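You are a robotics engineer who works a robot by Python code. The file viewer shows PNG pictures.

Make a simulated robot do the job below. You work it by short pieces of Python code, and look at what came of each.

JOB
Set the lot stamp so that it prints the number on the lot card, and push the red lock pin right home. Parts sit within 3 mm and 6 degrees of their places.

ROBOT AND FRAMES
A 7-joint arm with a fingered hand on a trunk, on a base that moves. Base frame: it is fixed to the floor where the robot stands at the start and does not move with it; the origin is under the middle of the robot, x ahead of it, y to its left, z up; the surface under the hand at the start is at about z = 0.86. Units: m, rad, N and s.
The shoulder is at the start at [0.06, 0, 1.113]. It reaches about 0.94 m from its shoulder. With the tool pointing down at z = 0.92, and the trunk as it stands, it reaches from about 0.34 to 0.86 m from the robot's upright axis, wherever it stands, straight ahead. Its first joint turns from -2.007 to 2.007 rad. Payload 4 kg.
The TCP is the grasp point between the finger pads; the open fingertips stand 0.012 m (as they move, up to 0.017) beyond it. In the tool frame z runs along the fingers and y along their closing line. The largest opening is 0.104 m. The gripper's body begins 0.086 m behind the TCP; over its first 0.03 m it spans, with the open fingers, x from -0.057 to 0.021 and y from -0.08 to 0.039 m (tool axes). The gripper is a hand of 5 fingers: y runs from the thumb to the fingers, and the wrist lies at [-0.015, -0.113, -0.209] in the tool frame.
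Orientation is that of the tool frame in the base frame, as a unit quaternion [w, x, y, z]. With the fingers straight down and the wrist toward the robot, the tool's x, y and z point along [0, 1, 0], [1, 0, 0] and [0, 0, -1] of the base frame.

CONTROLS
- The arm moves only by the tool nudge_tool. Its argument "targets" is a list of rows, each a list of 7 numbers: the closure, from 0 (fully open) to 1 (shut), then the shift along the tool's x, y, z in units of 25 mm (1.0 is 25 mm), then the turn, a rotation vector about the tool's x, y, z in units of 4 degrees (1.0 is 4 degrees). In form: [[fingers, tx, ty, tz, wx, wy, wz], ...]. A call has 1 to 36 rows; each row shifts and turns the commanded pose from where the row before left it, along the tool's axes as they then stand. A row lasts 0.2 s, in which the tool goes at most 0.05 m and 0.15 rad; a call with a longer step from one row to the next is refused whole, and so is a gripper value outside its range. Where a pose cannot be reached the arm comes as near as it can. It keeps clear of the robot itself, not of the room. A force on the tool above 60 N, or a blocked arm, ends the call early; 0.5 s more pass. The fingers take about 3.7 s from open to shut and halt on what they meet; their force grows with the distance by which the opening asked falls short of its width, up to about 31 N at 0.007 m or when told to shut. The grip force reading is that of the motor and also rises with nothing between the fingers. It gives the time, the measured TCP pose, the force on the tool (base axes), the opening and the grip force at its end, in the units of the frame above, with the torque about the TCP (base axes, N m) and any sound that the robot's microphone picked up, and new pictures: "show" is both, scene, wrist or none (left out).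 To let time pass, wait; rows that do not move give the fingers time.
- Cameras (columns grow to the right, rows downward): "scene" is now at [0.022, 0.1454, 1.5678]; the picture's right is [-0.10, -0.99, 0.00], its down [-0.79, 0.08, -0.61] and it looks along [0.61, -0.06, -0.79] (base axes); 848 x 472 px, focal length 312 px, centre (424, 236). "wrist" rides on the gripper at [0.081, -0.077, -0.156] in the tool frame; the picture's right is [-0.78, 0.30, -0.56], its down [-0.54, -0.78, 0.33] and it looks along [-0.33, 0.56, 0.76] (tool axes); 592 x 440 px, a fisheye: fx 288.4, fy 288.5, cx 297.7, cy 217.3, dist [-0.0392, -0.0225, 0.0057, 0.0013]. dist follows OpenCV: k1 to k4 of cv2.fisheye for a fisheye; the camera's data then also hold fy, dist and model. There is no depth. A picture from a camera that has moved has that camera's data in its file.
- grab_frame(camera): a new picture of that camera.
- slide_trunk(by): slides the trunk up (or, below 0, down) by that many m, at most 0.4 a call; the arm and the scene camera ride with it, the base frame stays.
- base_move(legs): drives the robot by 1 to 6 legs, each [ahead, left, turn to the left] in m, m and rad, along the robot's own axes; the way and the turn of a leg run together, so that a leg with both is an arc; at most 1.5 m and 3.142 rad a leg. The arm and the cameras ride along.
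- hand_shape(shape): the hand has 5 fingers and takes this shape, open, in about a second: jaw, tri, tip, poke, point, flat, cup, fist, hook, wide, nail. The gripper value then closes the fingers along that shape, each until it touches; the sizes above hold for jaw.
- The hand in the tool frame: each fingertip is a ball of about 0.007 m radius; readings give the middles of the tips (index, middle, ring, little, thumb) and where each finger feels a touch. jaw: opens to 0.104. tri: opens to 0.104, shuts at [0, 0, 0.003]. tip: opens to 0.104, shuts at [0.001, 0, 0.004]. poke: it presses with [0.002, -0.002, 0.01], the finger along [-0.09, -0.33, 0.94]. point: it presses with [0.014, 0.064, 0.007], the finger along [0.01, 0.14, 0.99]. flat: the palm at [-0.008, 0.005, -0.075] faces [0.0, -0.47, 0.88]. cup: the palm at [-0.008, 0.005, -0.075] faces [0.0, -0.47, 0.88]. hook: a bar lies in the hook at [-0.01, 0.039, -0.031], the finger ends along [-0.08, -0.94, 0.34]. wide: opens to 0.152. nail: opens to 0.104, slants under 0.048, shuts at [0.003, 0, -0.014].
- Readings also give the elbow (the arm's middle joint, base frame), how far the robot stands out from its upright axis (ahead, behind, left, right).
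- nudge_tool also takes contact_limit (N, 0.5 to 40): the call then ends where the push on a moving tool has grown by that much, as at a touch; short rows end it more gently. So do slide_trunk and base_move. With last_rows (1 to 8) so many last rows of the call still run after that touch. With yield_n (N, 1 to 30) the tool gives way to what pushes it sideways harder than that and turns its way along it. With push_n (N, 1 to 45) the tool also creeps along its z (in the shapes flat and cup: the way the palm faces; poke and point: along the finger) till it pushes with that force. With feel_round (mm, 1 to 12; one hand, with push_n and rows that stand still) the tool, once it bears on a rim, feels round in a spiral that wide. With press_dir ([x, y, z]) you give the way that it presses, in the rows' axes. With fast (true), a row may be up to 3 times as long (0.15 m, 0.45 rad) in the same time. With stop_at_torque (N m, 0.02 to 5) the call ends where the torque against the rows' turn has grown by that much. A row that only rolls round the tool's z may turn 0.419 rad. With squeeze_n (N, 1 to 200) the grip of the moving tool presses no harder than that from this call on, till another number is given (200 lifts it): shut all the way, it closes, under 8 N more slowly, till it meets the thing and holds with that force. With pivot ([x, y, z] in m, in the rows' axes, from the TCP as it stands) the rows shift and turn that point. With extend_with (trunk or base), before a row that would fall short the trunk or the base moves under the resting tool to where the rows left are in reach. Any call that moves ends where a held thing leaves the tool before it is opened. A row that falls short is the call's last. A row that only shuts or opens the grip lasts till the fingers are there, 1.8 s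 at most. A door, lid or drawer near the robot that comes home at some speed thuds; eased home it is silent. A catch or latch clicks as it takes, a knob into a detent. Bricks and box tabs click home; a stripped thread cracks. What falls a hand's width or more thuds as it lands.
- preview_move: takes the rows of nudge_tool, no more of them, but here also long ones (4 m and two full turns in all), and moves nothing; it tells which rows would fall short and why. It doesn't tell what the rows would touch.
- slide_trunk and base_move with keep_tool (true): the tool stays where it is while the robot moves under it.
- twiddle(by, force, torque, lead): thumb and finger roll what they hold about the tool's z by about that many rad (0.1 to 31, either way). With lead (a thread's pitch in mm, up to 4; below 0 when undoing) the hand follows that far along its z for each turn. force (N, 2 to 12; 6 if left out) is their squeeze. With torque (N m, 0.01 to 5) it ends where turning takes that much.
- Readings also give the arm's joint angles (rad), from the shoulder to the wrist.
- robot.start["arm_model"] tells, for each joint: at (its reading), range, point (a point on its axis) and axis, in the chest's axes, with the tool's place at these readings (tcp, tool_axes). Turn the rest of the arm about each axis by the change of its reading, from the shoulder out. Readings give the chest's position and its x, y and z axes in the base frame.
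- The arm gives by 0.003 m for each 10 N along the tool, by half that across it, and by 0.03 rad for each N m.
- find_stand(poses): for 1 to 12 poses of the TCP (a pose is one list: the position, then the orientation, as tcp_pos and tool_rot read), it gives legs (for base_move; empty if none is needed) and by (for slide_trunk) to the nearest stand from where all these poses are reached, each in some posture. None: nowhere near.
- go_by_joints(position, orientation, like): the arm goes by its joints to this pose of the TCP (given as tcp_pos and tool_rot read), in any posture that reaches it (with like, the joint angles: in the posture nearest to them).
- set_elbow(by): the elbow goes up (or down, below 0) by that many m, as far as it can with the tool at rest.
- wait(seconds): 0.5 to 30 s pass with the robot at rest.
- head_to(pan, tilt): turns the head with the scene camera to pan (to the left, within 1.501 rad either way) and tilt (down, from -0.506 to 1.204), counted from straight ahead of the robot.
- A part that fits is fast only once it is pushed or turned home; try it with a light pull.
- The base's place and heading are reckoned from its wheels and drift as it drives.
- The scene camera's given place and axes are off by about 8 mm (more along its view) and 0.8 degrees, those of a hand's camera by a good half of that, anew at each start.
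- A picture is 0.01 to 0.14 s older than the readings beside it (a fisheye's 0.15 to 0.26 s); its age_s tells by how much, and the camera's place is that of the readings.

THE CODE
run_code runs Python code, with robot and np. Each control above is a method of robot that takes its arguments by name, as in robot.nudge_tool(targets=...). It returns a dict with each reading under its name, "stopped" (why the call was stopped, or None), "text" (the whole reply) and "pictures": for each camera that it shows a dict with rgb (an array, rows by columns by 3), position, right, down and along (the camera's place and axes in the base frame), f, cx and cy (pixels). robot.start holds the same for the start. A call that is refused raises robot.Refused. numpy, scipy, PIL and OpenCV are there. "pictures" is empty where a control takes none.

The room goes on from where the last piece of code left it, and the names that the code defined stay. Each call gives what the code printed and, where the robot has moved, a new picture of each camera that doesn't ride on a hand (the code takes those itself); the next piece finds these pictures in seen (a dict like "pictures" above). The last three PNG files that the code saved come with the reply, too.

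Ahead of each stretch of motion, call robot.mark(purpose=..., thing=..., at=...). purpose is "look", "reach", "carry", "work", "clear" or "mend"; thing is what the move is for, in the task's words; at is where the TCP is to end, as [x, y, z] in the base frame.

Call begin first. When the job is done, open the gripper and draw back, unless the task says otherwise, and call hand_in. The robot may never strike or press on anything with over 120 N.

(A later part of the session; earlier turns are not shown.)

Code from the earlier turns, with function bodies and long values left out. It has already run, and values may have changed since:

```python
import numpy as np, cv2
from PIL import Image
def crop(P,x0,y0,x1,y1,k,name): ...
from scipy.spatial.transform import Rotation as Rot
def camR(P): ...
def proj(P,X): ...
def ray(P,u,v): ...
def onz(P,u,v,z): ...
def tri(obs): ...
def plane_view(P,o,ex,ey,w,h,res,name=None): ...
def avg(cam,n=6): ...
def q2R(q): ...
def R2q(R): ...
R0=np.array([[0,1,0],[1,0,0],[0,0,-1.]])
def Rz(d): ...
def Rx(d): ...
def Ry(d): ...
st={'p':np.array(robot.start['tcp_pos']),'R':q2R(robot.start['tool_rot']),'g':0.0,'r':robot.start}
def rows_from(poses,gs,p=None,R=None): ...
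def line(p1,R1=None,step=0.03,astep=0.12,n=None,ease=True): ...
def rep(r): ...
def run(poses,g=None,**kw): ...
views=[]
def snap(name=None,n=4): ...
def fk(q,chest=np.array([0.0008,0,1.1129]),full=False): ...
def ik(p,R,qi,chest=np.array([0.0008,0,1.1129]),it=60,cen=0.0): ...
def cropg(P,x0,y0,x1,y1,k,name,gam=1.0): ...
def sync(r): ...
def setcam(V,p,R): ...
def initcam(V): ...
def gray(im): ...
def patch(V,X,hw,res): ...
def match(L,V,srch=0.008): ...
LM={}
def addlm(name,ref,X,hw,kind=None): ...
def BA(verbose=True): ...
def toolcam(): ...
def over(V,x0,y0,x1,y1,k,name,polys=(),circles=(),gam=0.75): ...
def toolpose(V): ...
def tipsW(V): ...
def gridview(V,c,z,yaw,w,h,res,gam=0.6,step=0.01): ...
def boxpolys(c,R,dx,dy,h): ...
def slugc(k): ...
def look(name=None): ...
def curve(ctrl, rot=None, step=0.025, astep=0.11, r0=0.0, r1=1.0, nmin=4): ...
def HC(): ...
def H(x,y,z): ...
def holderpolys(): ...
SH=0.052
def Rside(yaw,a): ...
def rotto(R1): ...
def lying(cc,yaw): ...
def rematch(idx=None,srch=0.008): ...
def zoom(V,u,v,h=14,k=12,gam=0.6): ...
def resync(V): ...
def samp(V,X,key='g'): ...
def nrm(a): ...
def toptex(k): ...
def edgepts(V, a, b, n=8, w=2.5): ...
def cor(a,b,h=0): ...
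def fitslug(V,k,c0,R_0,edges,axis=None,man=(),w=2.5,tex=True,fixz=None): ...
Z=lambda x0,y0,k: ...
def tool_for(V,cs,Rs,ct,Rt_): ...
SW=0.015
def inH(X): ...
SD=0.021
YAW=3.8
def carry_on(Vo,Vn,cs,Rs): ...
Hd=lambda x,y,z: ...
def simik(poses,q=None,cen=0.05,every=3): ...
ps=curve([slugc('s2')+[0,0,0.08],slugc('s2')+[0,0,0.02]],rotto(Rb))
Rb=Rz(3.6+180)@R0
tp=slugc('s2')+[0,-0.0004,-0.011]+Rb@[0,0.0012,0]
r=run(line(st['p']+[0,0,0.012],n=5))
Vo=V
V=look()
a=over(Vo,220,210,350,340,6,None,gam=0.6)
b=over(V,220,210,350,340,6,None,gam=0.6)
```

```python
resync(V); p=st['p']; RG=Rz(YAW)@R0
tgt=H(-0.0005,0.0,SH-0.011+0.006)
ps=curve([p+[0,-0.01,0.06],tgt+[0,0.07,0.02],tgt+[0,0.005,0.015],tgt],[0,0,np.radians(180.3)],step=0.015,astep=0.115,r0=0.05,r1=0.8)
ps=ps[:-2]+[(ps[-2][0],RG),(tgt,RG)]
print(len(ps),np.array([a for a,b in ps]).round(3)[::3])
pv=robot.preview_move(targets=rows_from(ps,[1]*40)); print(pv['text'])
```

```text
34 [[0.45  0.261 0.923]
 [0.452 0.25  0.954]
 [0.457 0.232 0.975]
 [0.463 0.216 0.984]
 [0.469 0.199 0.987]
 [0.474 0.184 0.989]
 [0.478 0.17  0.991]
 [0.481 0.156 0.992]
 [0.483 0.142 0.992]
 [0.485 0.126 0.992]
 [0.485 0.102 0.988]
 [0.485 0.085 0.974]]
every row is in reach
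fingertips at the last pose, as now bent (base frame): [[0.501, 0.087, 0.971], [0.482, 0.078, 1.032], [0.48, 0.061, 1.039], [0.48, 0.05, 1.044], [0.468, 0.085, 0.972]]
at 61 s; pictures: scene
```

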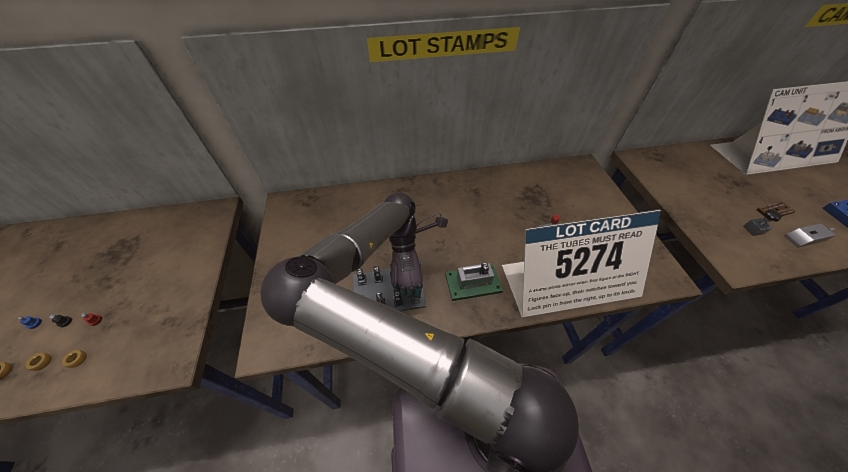

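```python
r=run(ps); print(r['fingertips'])
V=look('b.png')
p,Rt=toolpose(V); cs=p+Rt@[0.0005,0.0008,-0.011]; Rs=Rz(YAW)
E0=[(cor(1,.8),cor(1,-.8)),(cor(.85,-1),cor(-.8,-1)),(cor(1,1,0.003),cor(1,1,0.045)),(cor(.8,1,SH),cor(-.8,1,SH)),(cor(-1,.85,SH),cor(-1,-.5,SH))]
cs,Rs=fitslug(V,'s2',cs,Rs,E0,0,w=3,tex=False); print('top',inH(cs),'foot',inH(cs-Rs[:,2]*SH))
print(LM['p5']['obs'],inH(LM['p5']['X']))
over(V,210,220,340,340,9,'a.png',polys=boxpolys(cs,Rs,SD,SW,SH)+holderpolys()[:1],gam=0.6);
```

```text
{'t': 68.9, 'stopped': None, 'tcp_pos': [0.4845, 0.085, 0.974], 'tool_rot': [-0.001, 0.687, 0.727, 0.0], 'ft_force': [0.0, -1.1, -1.2], 'wrist_torque': [0.03, 0.05, -0.01], 'opening': 0.0169, 'grasp_force': 5.0, 'joint angles': [0.143, 0.593, -0.145, 2.286, -0.637, -0.443, 0.38]}
  extra {'touch': [[-0.0007, 0.0109, 0.0035], None, None, None, [0.0, -0.0112, 0.0035]], "joints allow a turn about the tool's z of": [4.189, -5.76]}
  off mm [-0.1 -0.4 -0.1] deg [ 0.08  0.08 -0.56]
[[0.0003, 0.0158, 0.0036], [-0.0075, -0.0032, -0.057], [-0.0248, -0.0054, -0.0639], [-0.0361, -0.0067, -0.0689], [0.0006, -0.0158, 0.0025]]
view 23
rms px 0.0988 HE [-3.3  4.6 -1.6] [-0.15 -0.42 -0.02] sd [0.2 0.2 0.4] [0.03 0.03 0.07] base [ 0.0002  0.0004 -0.0031] table 0.8596
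18 12 tool-reading [ 0.4  0.3 -0.4] [-0.01 -0.01  0.09]
19 13 tool-reading [-0.3  0.4 -0.3] [0.03 0.02 0.08]
20 16 tool-reading [-0.   0.   1.1] [-0.13  0.11  0.07]
21 12 tool-reading [ 0.3 -0.8 -1.3] [ 0.02  0.02 -0.  ]
22 14 tool-reading [-0.5  0.  -1.9] [ 0.02  0.03 -0.02]
23 43 tool-reading [-0.2  0.3  0.7] [0.07 0.03 0.1 ]
fit n 30 edge rms 1.02 ncc 0.667 top [0.4855 0.0855 0.9845] rot [0.3 4.3 1.3] pinch in slug [ -0.2   0.3 -12.9]
top [ 0.4  0.1 57.5] foot [-3.6  0.3  5.7]
{19: array([290.05555556, 292.83333333])} [ -0.4 -23.7  25.6]
at 69 s; pictures: scene, b.png, a.png
```

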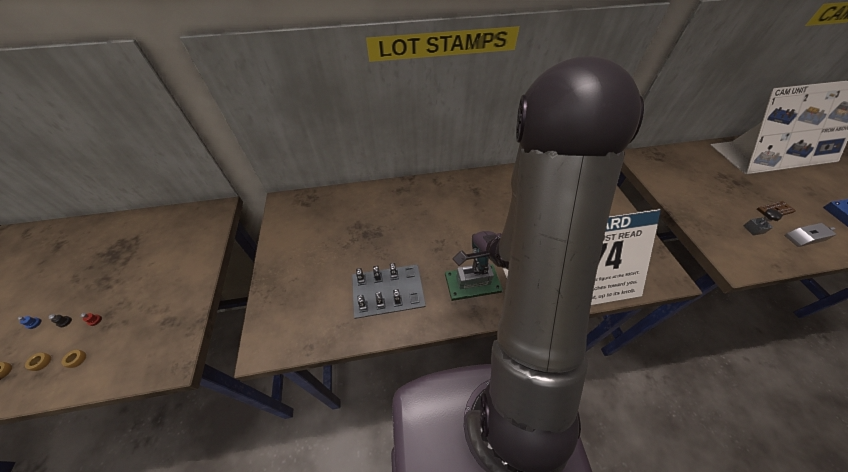

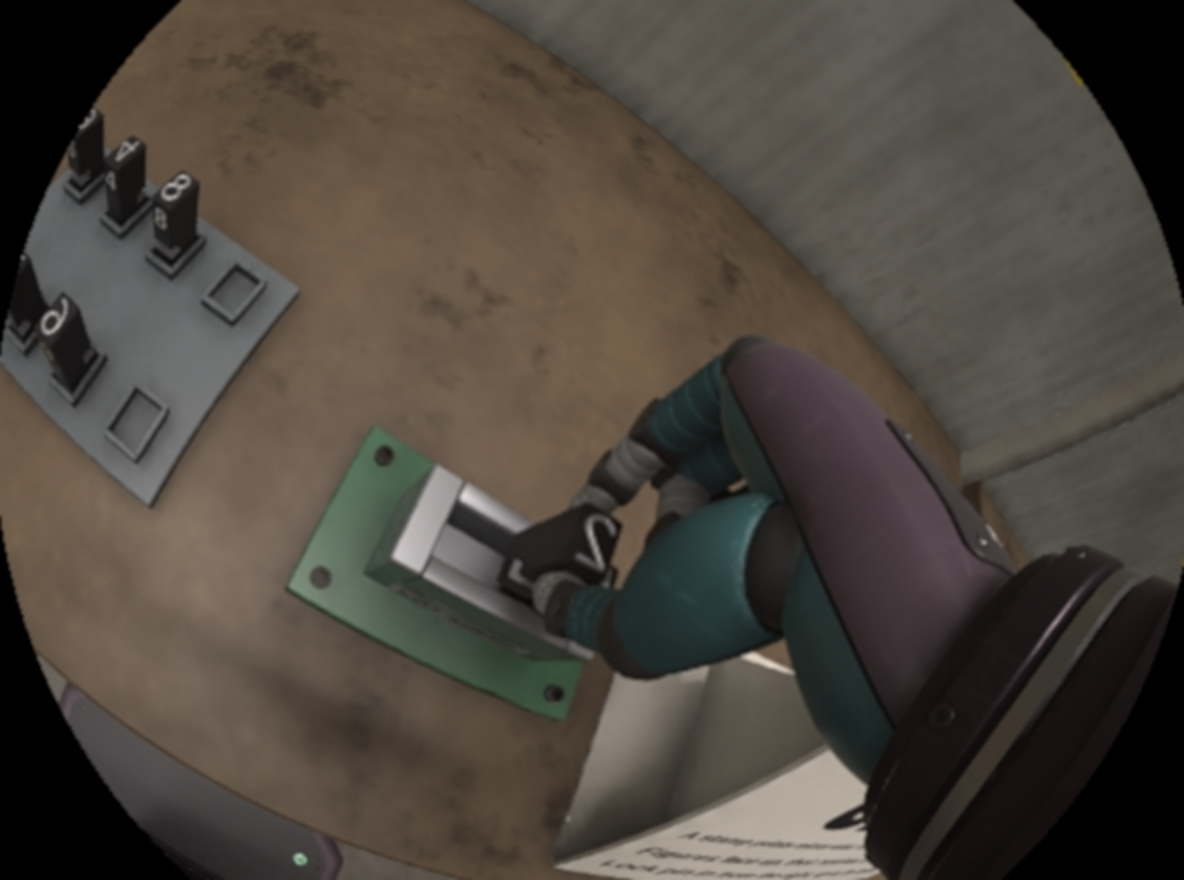

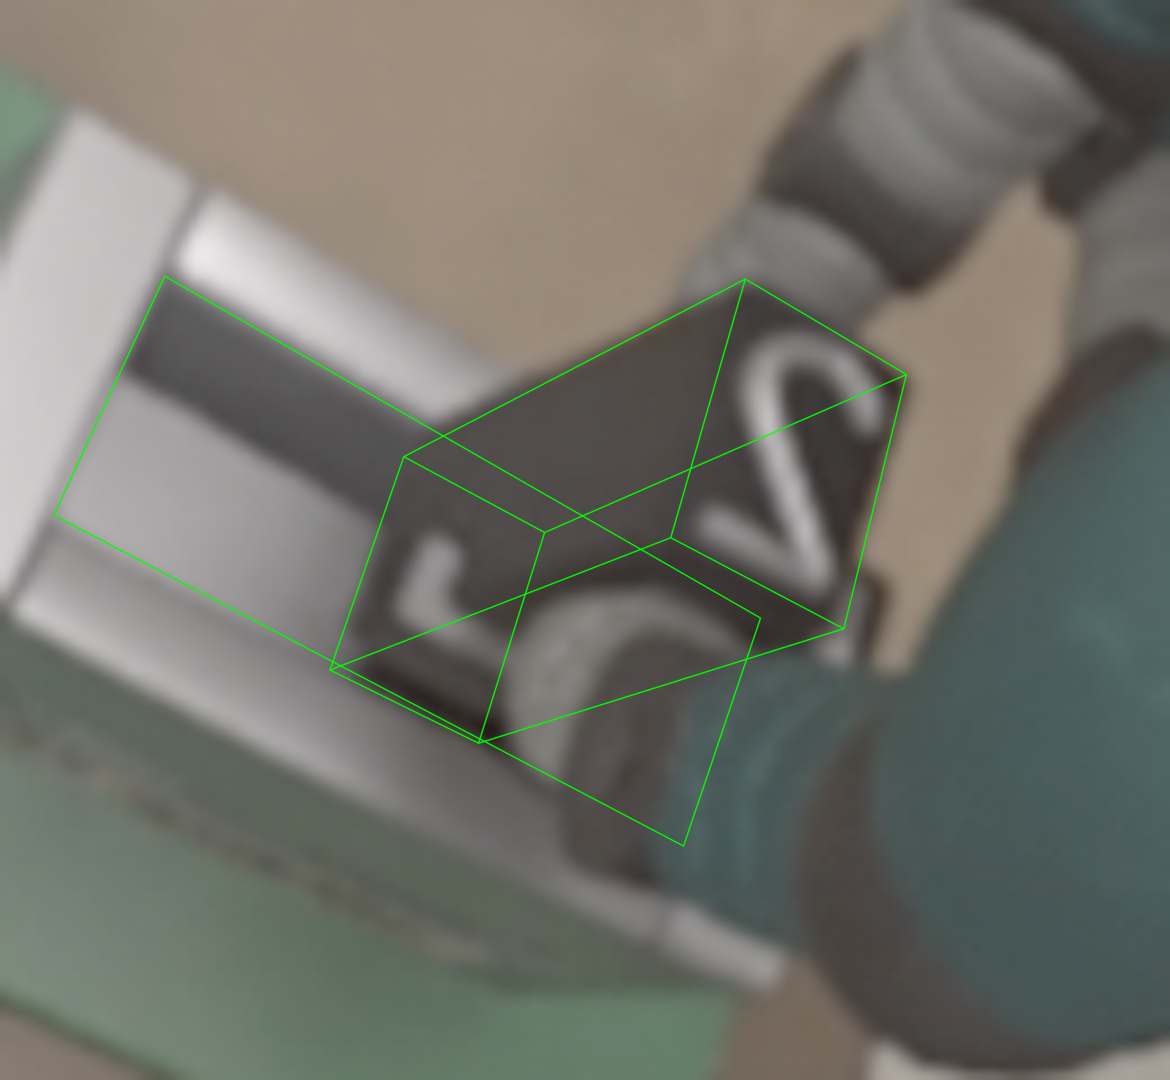

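```python
resync(V)
Rs_=Rz(YAW)@Rot.from_rotvec(np.radians([0.3,3.8,0.8])).as_matrix()
p1,R1=tool_for(V,cs,Rs_,H(0,-0.003,SH+0.002),Rz(YAW))
ps=line(p1,R1,n=3)+[(p1-[0,0,0.003*i],R1) for i in range(1,7)]
r=run(ps,contact_limit=3)
Vo=V; V=look(); cs,Rs=carry_on(Vo,V,cs,Rs)
E1=[(cor(1,.8),cor(1,-.8)),(cor(.85,-1),cor(.2,-1)),(cor(1,1,0.003),cor(1,1,0.028))]
print('top',inH(cs),'foot',inH(cs-Rs[:,2]*SH))
def slot(y): return boxpolys(H(0,y,0.025),Rz(YAW),SD,SW,SH)[:1]
over(V,210,220,340,340,9,'a.png',polys=boxpolys(cs,Rs,SD,SW,SH)+holderpolys()[:1]+slot(-0.0237),gam=0.6);
```

```text
{'t': 71.2, 'stopped': None, 'tcp_pos': [0.4845, 0.0837, 0.9536], 'tool_rot': [0.024, 0.688, 0.725, 0.022], 'ft_force': [-2.4, -0.9, -0.8], 'wrist_torque': [-0.03, 0.05, 0.01], 'opening': 0.0166, 'grasp_force': 4.8, 'joint angles': [0.106, 0.7, -0.197, 2.306, -0.517, -0.628, 0.278]}
  extra {'touch': [[0.0002, 0.0109, 0.0043], None, None, None, [-0.0004, -0.0114, 0.004]], "joints allow a turn about the tool's z of": [1.047, -5.76]}
  off mm [-0.3  1.5  0.5] deg [-0.17 -0.03  0.44]
view 24
rms px 0.0976 HE [-3.3  4.6 -1.7] [-0.14 -0.41 -0.01] sd [0.2 0.2 0.4] [0.03 0.03 0.07] base [ 0.0002  0.0003 -0.0031] table 0.8596
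19 13 tool-reading [-0.3  0.4 -0.3] [0.03 0.03 0.08]
20 16 tool-reading [-0.   0.   1.1] [-0.12  0.11  0.07]
21 12 tool-reading [ 0.3 -0.8 -1.4] [ 0.03  0.02 -0.  ]
22 14 tool-reading [-0.5  0.  -1.9] [ 0.03  0.03 -0.02]
23 43 tool-reading [-0.2  0.4  0.6] [0.06 0.02 0.11]
24 38 tool-reading [-0.1 -0.3  0.7] [ 0.09  0.06 -0.03]
top [-0.3 -1.8 37.4] foot [ -0.8  -1.9 -14.6]
at 71 s; pictures: scene, a.png
```

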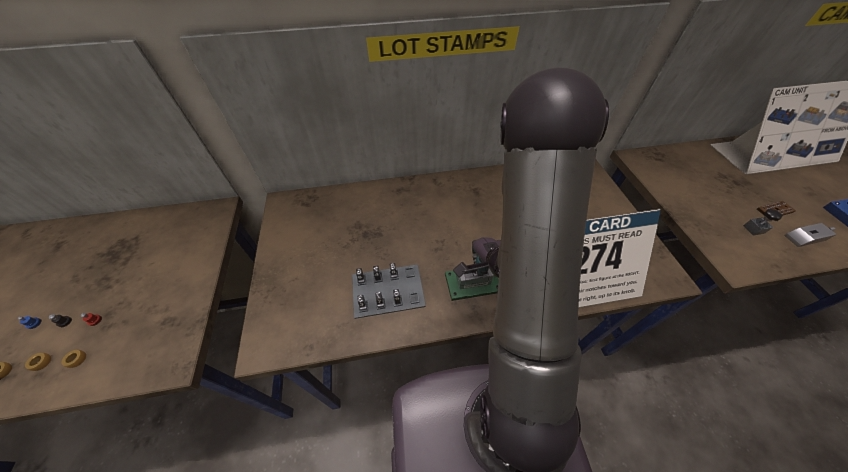

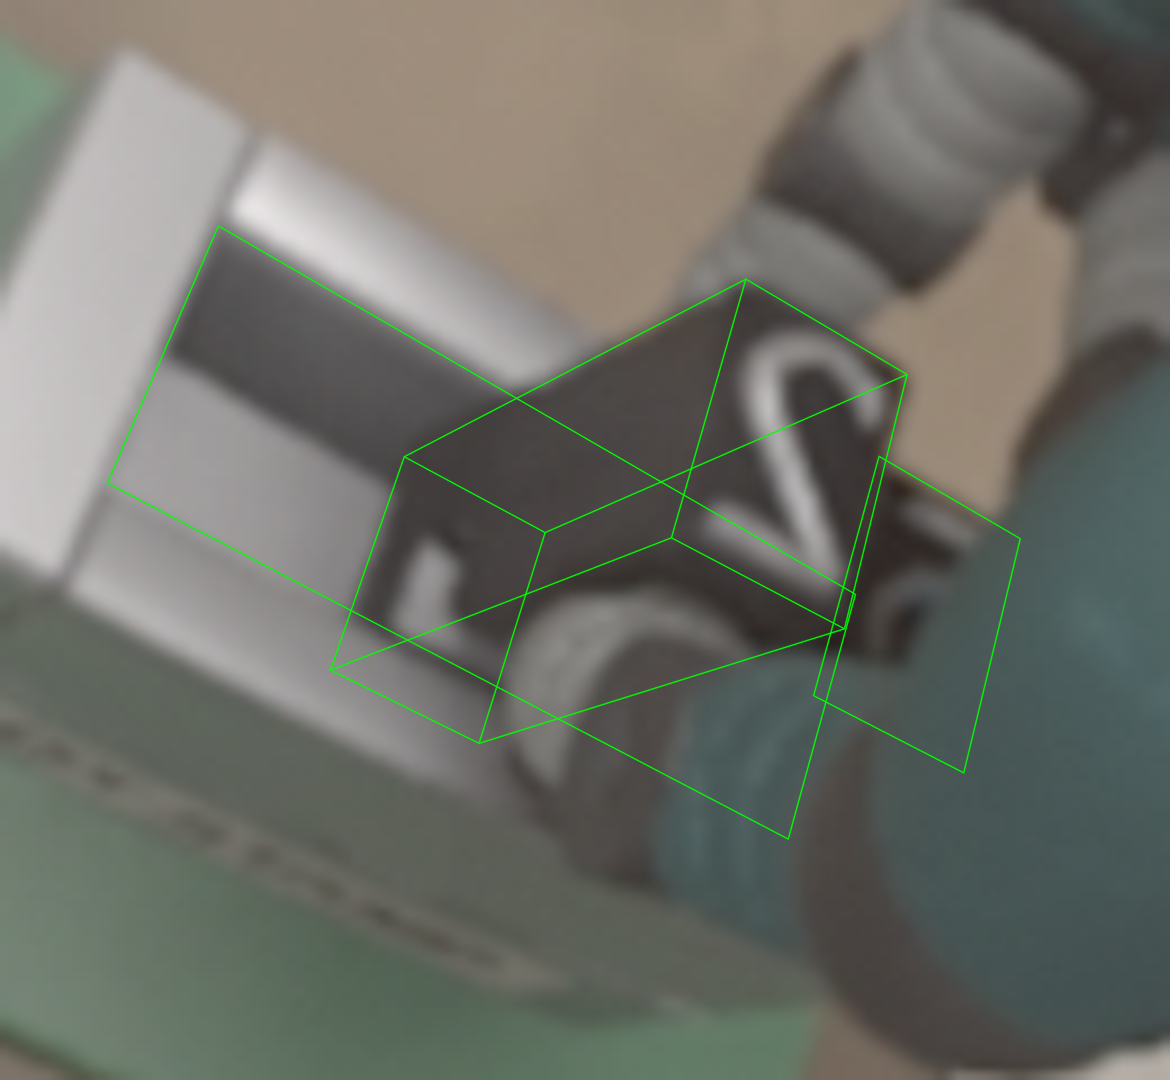

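```python
resync(V); p=st['p']
ps=[(p+Hd(*d),st['R']) for d in[(-0.0006,-0.0015,-0.003),(-0.0007,-0.0035,-0.006),(-0.0007,-0.0055,-0.0085),(-0.0007,-0.007,-0.010),(-0.0007,-0.0075,-0.0105)]]
r=run(ps+[ps[-1]]*3,contact_limit=4)
Vo=V; V=look(); cs,Rs=carry_on(Vo,V,cs,Rs)
print('top',inH(cs),'foot',inH(cs-Rs[:,2]*SH))
over(V,210,220,340,340,9,'a.png',polys=boxpolys(cs,Rs,SD,SW,SH)+holderpolys()[:2]+slot(-0.0237),gam=0.6);
```

```text
{'t': 73.0, 'stopped': None, 'tcp_pos': [0.4845, 0.0758, 0.9426], 'tool_rot': [0.023, 0.689, 0.724, 0.023], 'ft_force': [-0.1, 0.5, -0.5], 'wrist_torque': [-0.02, 0.0, 0.01], 'opening': 0.017, 'grasp_force': 5.1, 'joint angles': [0.127, 0.744, -0.202, 2.292, -0.527, -0.661, 0.269]}
  extra {'mean force': [-0.88, 0.25, -1.35], 'touch': [[-0.0006, 0.0112, 0.0038], None, None, None, [0.0002, -0.0106, 0.0031]], "joints allow a turn about the tool's z of": [1.047, -5.76]}
  off mm [ 0.3 -0.1 -1.2] deg [ 0.08 -0.05 -0.13]
view 25
rms px 0.0956 HE [-3.3  4.6 -1.7] [-0.14 -0.42 -0.04] sd [0.2 0.2 0.4] [0.03 0.03 0.06] base [ 0.0001  0.0003 -0.0029] table 0.8595
20 16 tool-reading [-0.   0.1  1. ] [-0.12  0.11  0.07]
21 12 tool-reading [ 0.3 -0.8 -1.4] [ 0.03  0.02 -0.01]
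22 14 tool-reading [-0.5  0.  -1.9] [ 0.03  0.03 -0.02]
23 43 tool-reading [-0.1  0.3  0.6] [0.07 0.02 0.1 ]
24 38 tool-reading [-0.  -0.3  0.7] [ 0.09  0.06 -0.04]
25 37 tool-reading [-0.4  0.3  0. ] [-0.05  0.    0.12]
top [-1.3 -9.  25.7] foot [ -1.8  -9.1 -26.3]
at 73 s; pictures: scene, a.png
```

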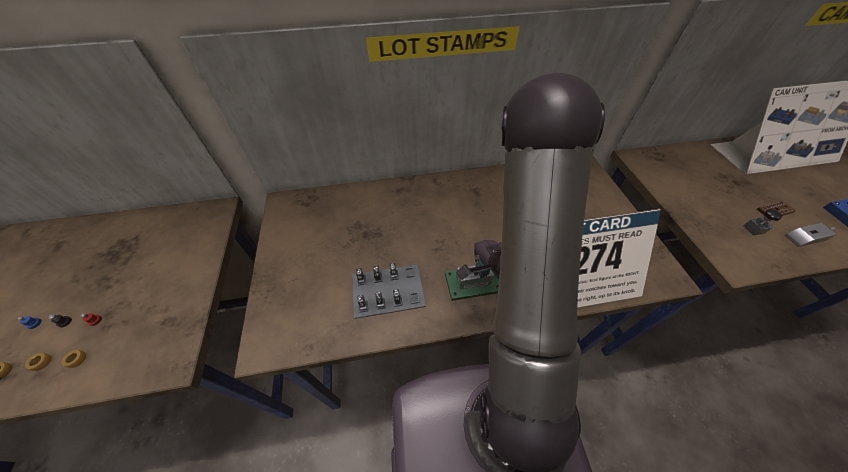

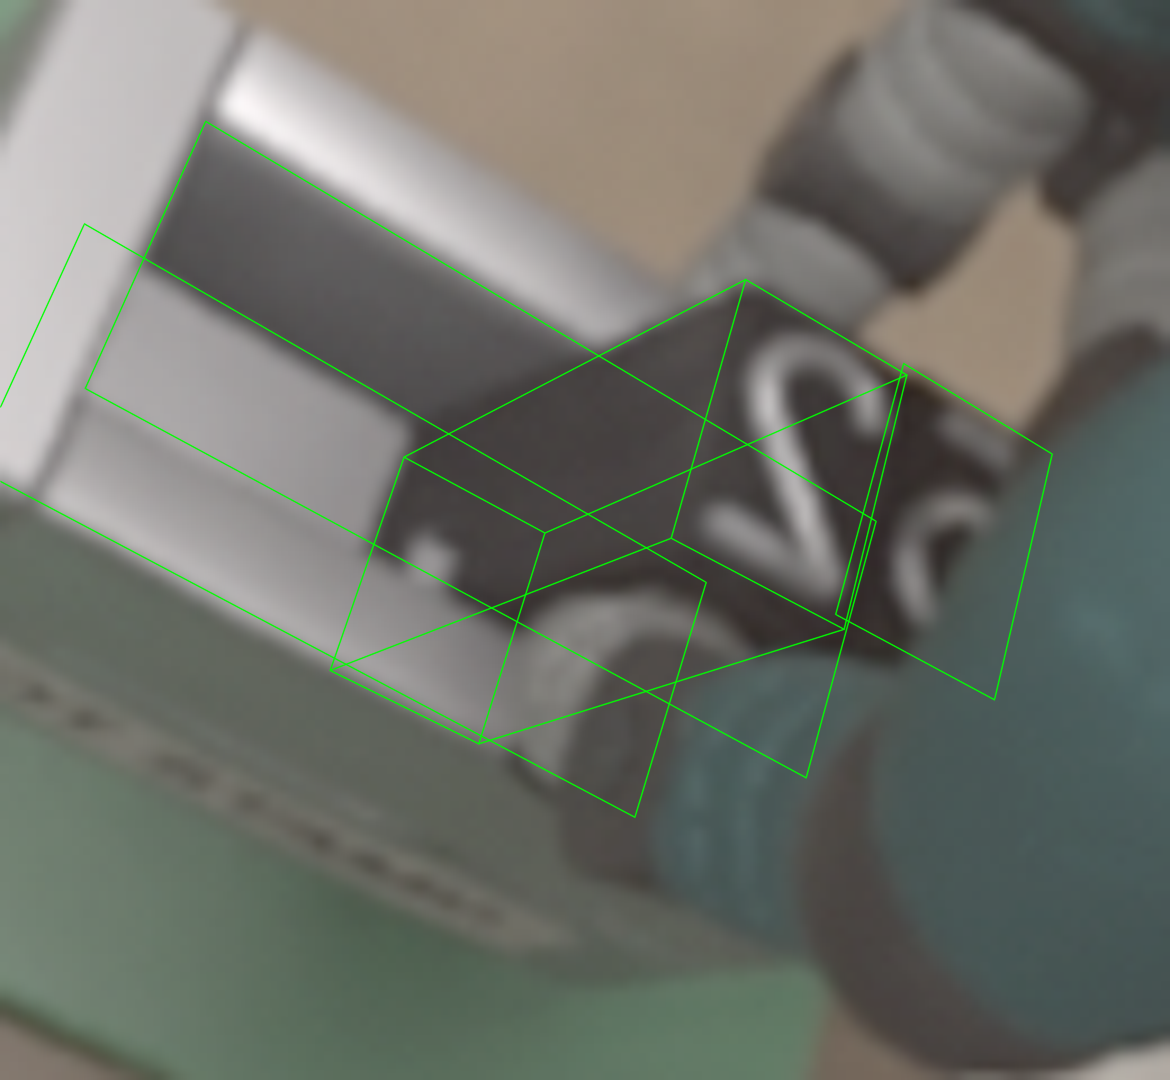

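```python
p=st['p']
ps=[(p+Hd(*d),st['R']) for d in[(-0.0002,-0.0012,0),(-0.0003,-0.0015,-0.001),(-0.0003,-0.0015,-0.002)]]
r=run(ps+[ps[-1]]*3,contact_limit=4)
Vo=V; V=look(); cs,Rs=carry_on(Vo,V,cs,Rs)
print('top',inH(cs),'foot',inH(cs-Rs[:,2]*SH))
over(V,210,220,340,340,9,'a.png',polys=boxpolys(cs,Rs,SD,SW,SH)+holderpolys()[:2]+slot(-0.0237),gam=0.6);
```

```text
{'t': 74.7, 'stopped': "stopped in row 6: the force on the tool changed by as much as was asked; the commanded pose now lies on the row's line, as far along as the tool got", 'tcp_pos': [0.4839, 0.0753, 0.9426], 'tool_rot': [0.023, 0.689, 0.724, 0.023], 'ft_force': [-1.1, 2.4, -1.8], 'wrist_torque': [-0.01, 0.02, 0.0], 'opening': 0.0171, 'grasp_force': 5.2, 'joint angles': [0.133, 0.745, -0.202, 2.288, -0.532, -0.661, 0.271]}
  extra {'mean force': [-0.72, 2.65, 1.97], 'touch': [[-0.0005, 0.011, 0.0043], None, None, None, [0.0007, -0.0117, 0.0047]], "joints allow a turn about the tool's z of": [1.047, -5.76], 'stopped in row 6': "the force on the tool changed by as much as was asked; the commanded pose now lies on the row's line, as far along as the tool got"}
  off mm [-0.1  0.9  0.8] deg [ 0.08 -0.05 -0.13]
view 26
rms px 0.0938 HE [-3.3  4.6 -1.6] [-0.13 -0.41 -0.05] sd [0.2 0.2 0.4] [0.03 0.03 0.06] base [ 0.0001  0.0002 -0.0029] table 0.8596
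21 12 tool-reading [ 0.3 -0.8 -1.3] [ 0.03  0.03 -0.01]
22 14 tool-reading [-0.5  0.  -1.9] [ 0.02  0.03 -0.03]
23 43 tool-reading [-0.1  0.3  0.6] [0.07 0.01 0.09]
24 38 tool-reading [-0.  -0.3  0.8] [ 0.09  0.05 -0.05]
25 37 tool-reading [-0.4  0.4  0.1] [-0.04 -0.01  0.12]
26 37 tool-reading [ 0.  -0.2 -0.6] [-0.04  0.13  0.09]
top [ -1.5 -10.   25. ] foot [ -2.1 -10.1 -26.9]
at 75 s; pictures: scene, a.png
```

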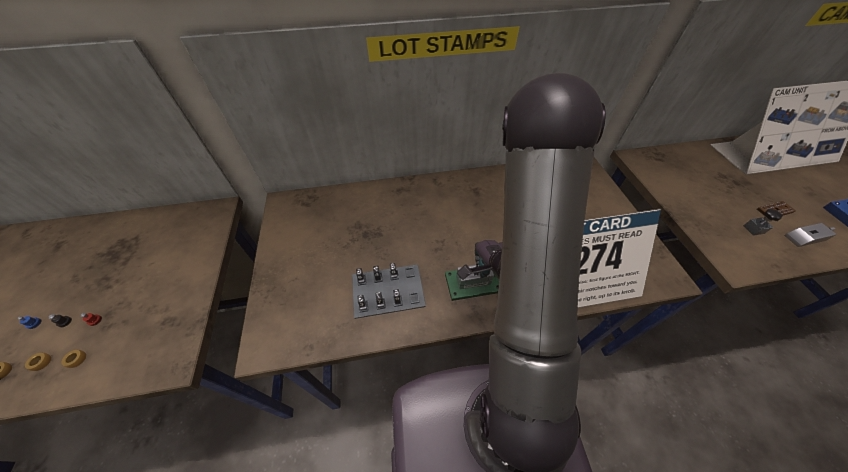

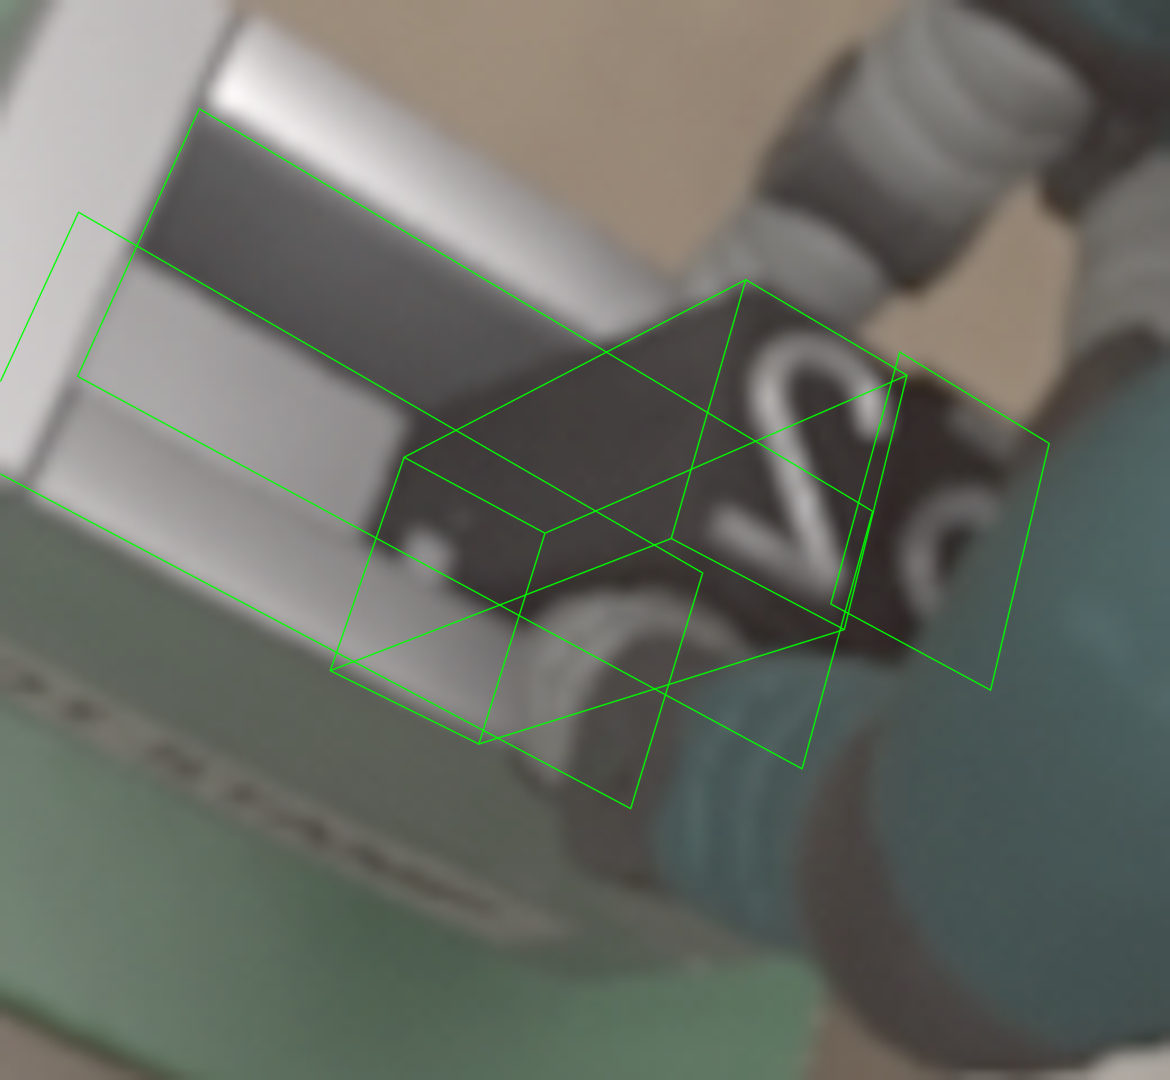

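```python
resync(V); p=st['p']
robot.mark(purpose='clear',thing='type slug 2',at=list(map(float,p+[0,0.01,0.035])))
r=run([(p,st['R'])],g=0.62)
r=run(curve([p+[0,0,0.025],p+[0,0.008,0.035]],step=0.015))
V=look()
def slotb(y,x=0): return boxpolys(H(x,y,0.025),Rz(YAW),SD,SW,SH)
over(V,210,220,340,350,8,'a.png',polys=slotb(-0.0085)+holderpolys()[:2]+slot(-0.0237),gam=0.6);
resync(V); p=st['p']
robot.mark(purpose='reach',thing='type slug 7',at=list(map(float,slugc('s7')-[0,0,0.011])))
ps=curve([p+[-0.01,0.08,0.005],slugc('s7')+[0,-0.01,0.06],slugc('s7')+[0,0,0.02]],rotto(Rz(3.6)@R0),step=0.03)
pv=robot.preview_move(targets=rows_from(ps+[(slugc('s7')-[0,0,0.012],ps[-1][1])],[0.62]*40)); print(pv['text'])
if pv['text'].startswith('every'):
    r=run(ps); V=look()
    over(V,200,200,360,360,7,'b.png',polys=boxpolys(slugc('s7'),Rz(YAW),SD,SW,SH),circles=[(t,0.007) for t in tipsW(V)],gam=0.6);
```

```text
{'t': 76.4, 'stopped': None, 'tcp_pos': [0.484, 0.0751, 0.9423], 'tool_rot': [0.024, 0.689, 0.724, 0.023], 'ft_force': [0.5, 0.5, -0.2], 'wrist_torque': [0.0, 0.01, -0.05], 'opening': 0.0409, 'grasp_force': 0.1, 'joint angles': [0.131, 0.747, -0.202, 2.288, -0.531, -0.665, 0.269]}
  extra {'mean force': [-0.03, 0.57, -0.33], "joints allow a turn about the tool's z of": [1.047, -5.76]}
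  off mm [ 0.1 -0.   0.3] deg [-0.04 -0.21 -0.1 ]
{'t': 78.0, 'stopped': None, 'tcp_pos': [0.484, 0.0827, 0.9763], 'tool_rot': [0.023, 0.689, 0.724, 0.022], 'ft_force': [-0.4, 0.8, 1.3], 'wrist_torque': [0.01, -0.04, 0.0], 'opening': 0.0409, 'grasp_force': 0.0, 'joint angles': [0.126, 0.609, -0.183, 2.323, -0.569, -0.559, 0.312]}
  extra {"joints allow a turn about the tool's z of": [4.189, -5.76]}
  off mm [ 0.1 -0.4 -0.7] deg [-0.04 -0.05 -0.1 ]
view 27
rms px 0.09240000000000001 HE [-3.4  4.6 -1.6] [-0.14 -0.42 -0.04] sd [0.2 0.2 0.4] [0.03 0.03 0.06] base [ 0.0001  0.0001 -0.0027] table 0.8596
22 14 tool-reading [-0.6  0.  -1.9] [ 0.03  0.04 -0.03]
23 43 tool-reading [-0.1  0.4  0.6] [0.07 0.02 0.08]
24 38 tool-reading [-0.  -0.2  0.8] [ 0.09  0.05 -0.05]
25 37 tool-reading [-0.5  0.4  0.1] [-0.04 -0.    0.11]
26 37 tool-reading [-0.  -0.1 -0.7] [-0.04  0.13  0.09]
27 41 tool-reading [ 0.1 -0.6 -0. ] [-0.02 -0.1   0.08]
every row is in reach
fingertips at the last pose, as now bent (base frame): [[0.472, 0.36, 0.906], [0.441, 0.349, 0.957], [0.439, 0.333, 0.964], [0.439, 0.322, 0.971], [0.417, 0.357, 0.908]]
{'t': 81.0, 'stopped': None, 'tcp_pos': [0.4446, 0.3575, 0.9428], 'tool_rot': [0.001, 0.687, 0.727, 0.0], 'ft_force': [-1.5, 0.4, -0.4], 'wrist_torque': [-0.01, -0.03, -0.02], 'opening': 0.0409, 'grasp_force': 0.1, 'joint angles': [-0.967, 0.752, -0.305, 2.208, 0.641, -0.36, 0.077]}
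  extra {"joints allow a turn about the tool's z of": [0.175, -1.047]}
  off mm [-0.1 -0.3  2.2] deg [-0.08 -0.08 -0.36]
view 28
rms px 0.0932 HE [-3.4  4.5 -1.6] [-0.15 -0.43 -0.08] sd [0.2 0.2 0.4] [0.03 0.03 0.06] base [ 0.0001  0.0001 -0.0028] table 0.8594
23 43 tool-reading [-0.1  0.4  0.6] [0.06 0.03 0.08]
24 38 tool-reading [-0.  -0.2  0.7] [ 0.09  0.06 -0.05]
25 37 tool-reading [-0.5  0.4 -0. ] [-0.04  0.01  0.11]
26 37 tool-reading [-0.  -0.2 -0.7] [-0.04  0.14  0.09]
27 41 tool-reading [ 0.1 -0.7 -0.1] [-0.02 -0.09  0.08]
28 19 tool-reading [0.7 0.1 1.6] [ 0.05 -0.15 -0.01]
at 81 s; pictures: scene, a.png, b.png
```

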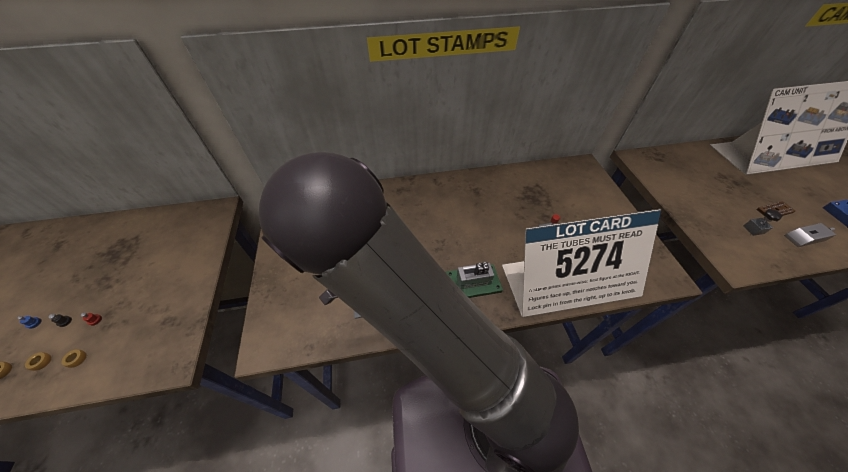

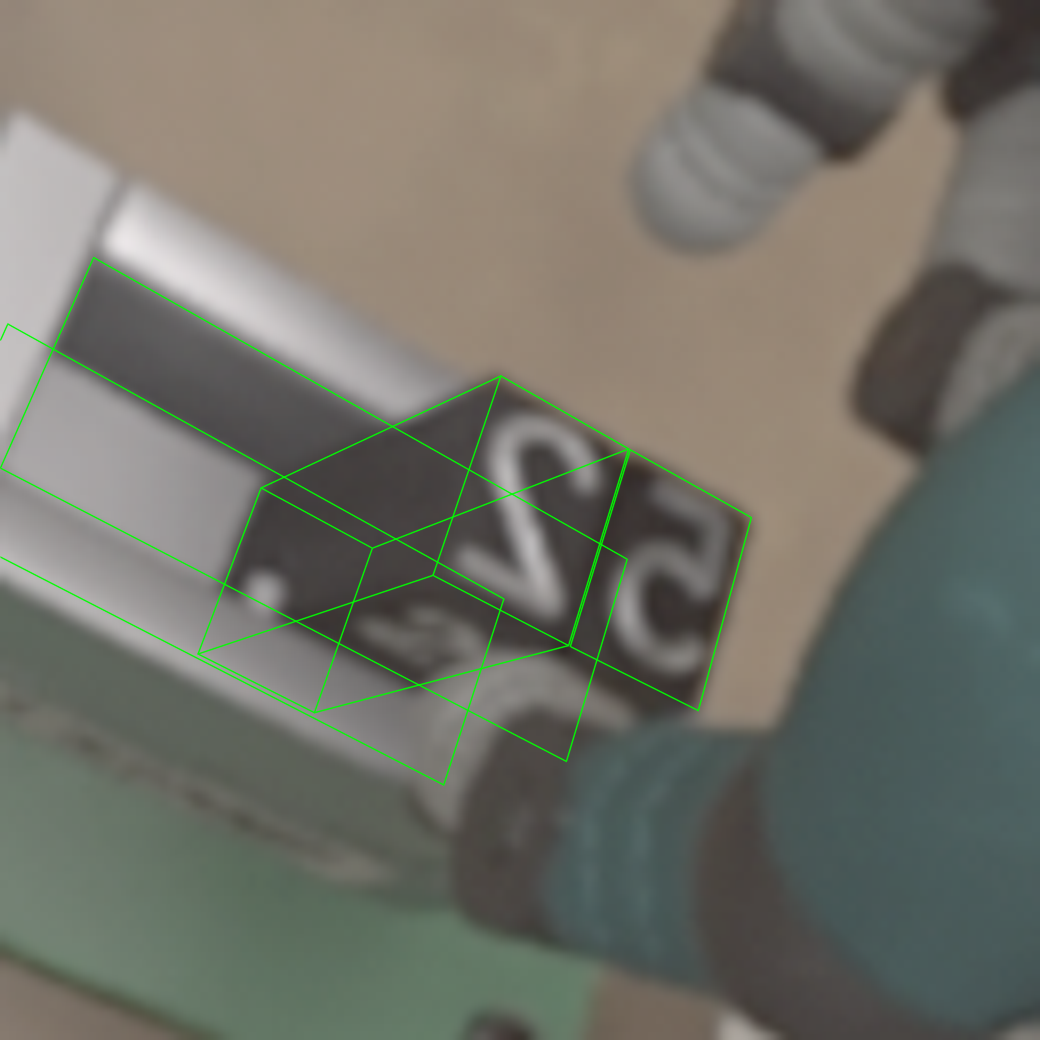

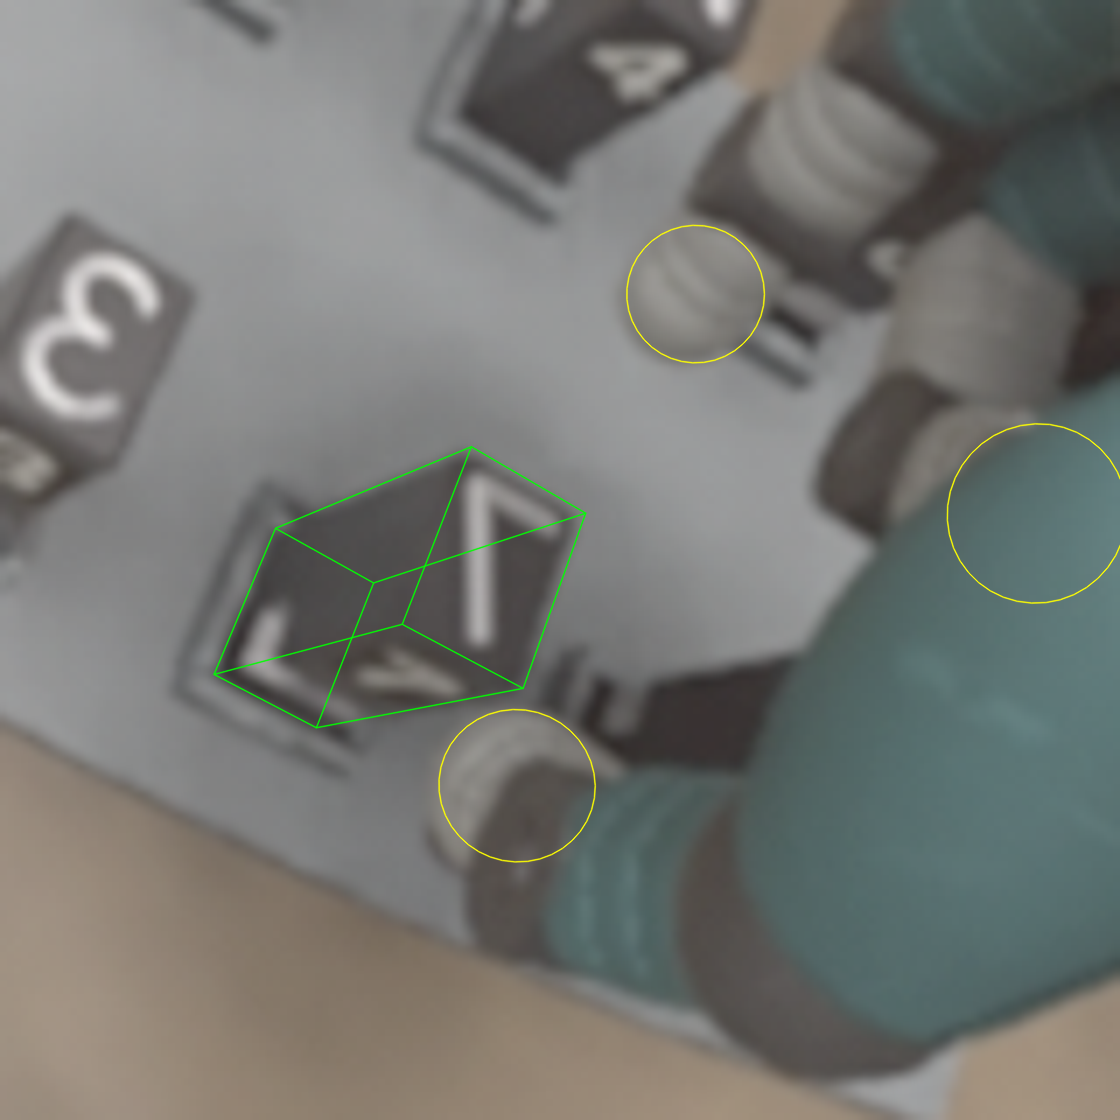

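```python
resync(V)
Rb=Rz(3.6)@R0
tp=slugc('s7')+[0,-0.0002,-0.011]
r=run(line(tp,Rb,n=6))
LM['s7']['last']=len(views)-1
r=run([(st['p'],st['R'])]*10,g=1.0,squeeze_n=5); print(r['fingertips'])
V=look()
over(V,210,200,360,350,7,'a.png',polys=boxpolys(slugc('s7'),Rz(YAW),SD,SW,SH),circles=[(t,0.007) for t in tipsW(V)],gam=0.6);
print(toolpose(V)[0],tp)
```

```text
{'t': 82.6, 'stopped': None, 'tcp_pos': [0.4435, 0.3602, 0.9074], 'tool_rot': [-0.004, 0.683, 0.73, -0.004], 'ft_force': [-0.8, -0.5, -0.8], 'wrist_torque': [0.01, 0.01, 0.0], 'opening': 0.0409, 'grasp_force': 0.0, 'joint angles': [-0.902, 0.859, -0.232, 2.171, 0.581, -0.435, 0.133]}
  extra {"joints allow a turn about the tool's z of": [0.175, -1.222]}
  off mm [-1.1  2.6 -2.1] deg [-0.02  0.65  0.21]
{'t': 85.8, 'stopped': None, 'tcp_pos': [0.4435, 0.3601, 0.907], 'tool_rot': [-0.003, 0.683, 0.73, -0.004], 'ft_force': [0.9, -1.0, 0.7], 'wrist_torque': [0.02, 0.01, -0.01], 'opening': 0.0163, 'grasp_force': 4.6, 'joint angles': [-0.902, 0.86, -0.23, 2.171, 0.581, -0.435, 0.133]}
  extra {'mean force': [0.58, -0.08, 0.5], 'touch': [[0.0004, 0.01, 0.0045], None, None, None, [-0.0001, -0.0123, 0.0038]], "joints allow a turn about the tool's z of": [0.175, -1.222]}
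  off mm [-1.1  2.5 -2.5] deg [-0.1   0.56  0.21]
[[0.0004, 0.015, 0.0037], [-0.0079, -0.0025, -0.0574], [-0.0254, -0.0068, -0.0634], [-0.0371, -0.0059, -0.0686], [-0.0001, -0.0182, 0.0031]]
view 29
rms px 0.09200000000000001 HE [-3.5  4.5 -1.6] [-0.16 -0.4  -0.08] sd [0.2 0.2 0.4] [0.03 0.03 0.06] base [ 0.0002  0.0002 -0.0028] table 0.8595
24 38 tool-reading [-0.1 -0.2  0.7] [ 0.09  0.06 -0.05]
25 37 tool-reading [-0.5  0.4  0. ] [-0.05  0.01  0.11]
26 37 tool-reading [-0.  -0.1 -0.7] [-0.05  0.14  0.09]
27 41 tool-reading [ 0.1 -0.7 -0.1] [-0.02 -0.09  0.08]
28 19 tool-reading [0.6 0.3 1.8] [ 0.04 -0.14  0.  ]
29 35 tool-reading [ 0.4 -0.6 -1. ] [ 0.04 -0.08 -0.04]
[0.44388552 0.35954262 0.90596903] [0.44457934 0.35763677 0.90949698]
at 86 s; pictures: scene, a.png
```

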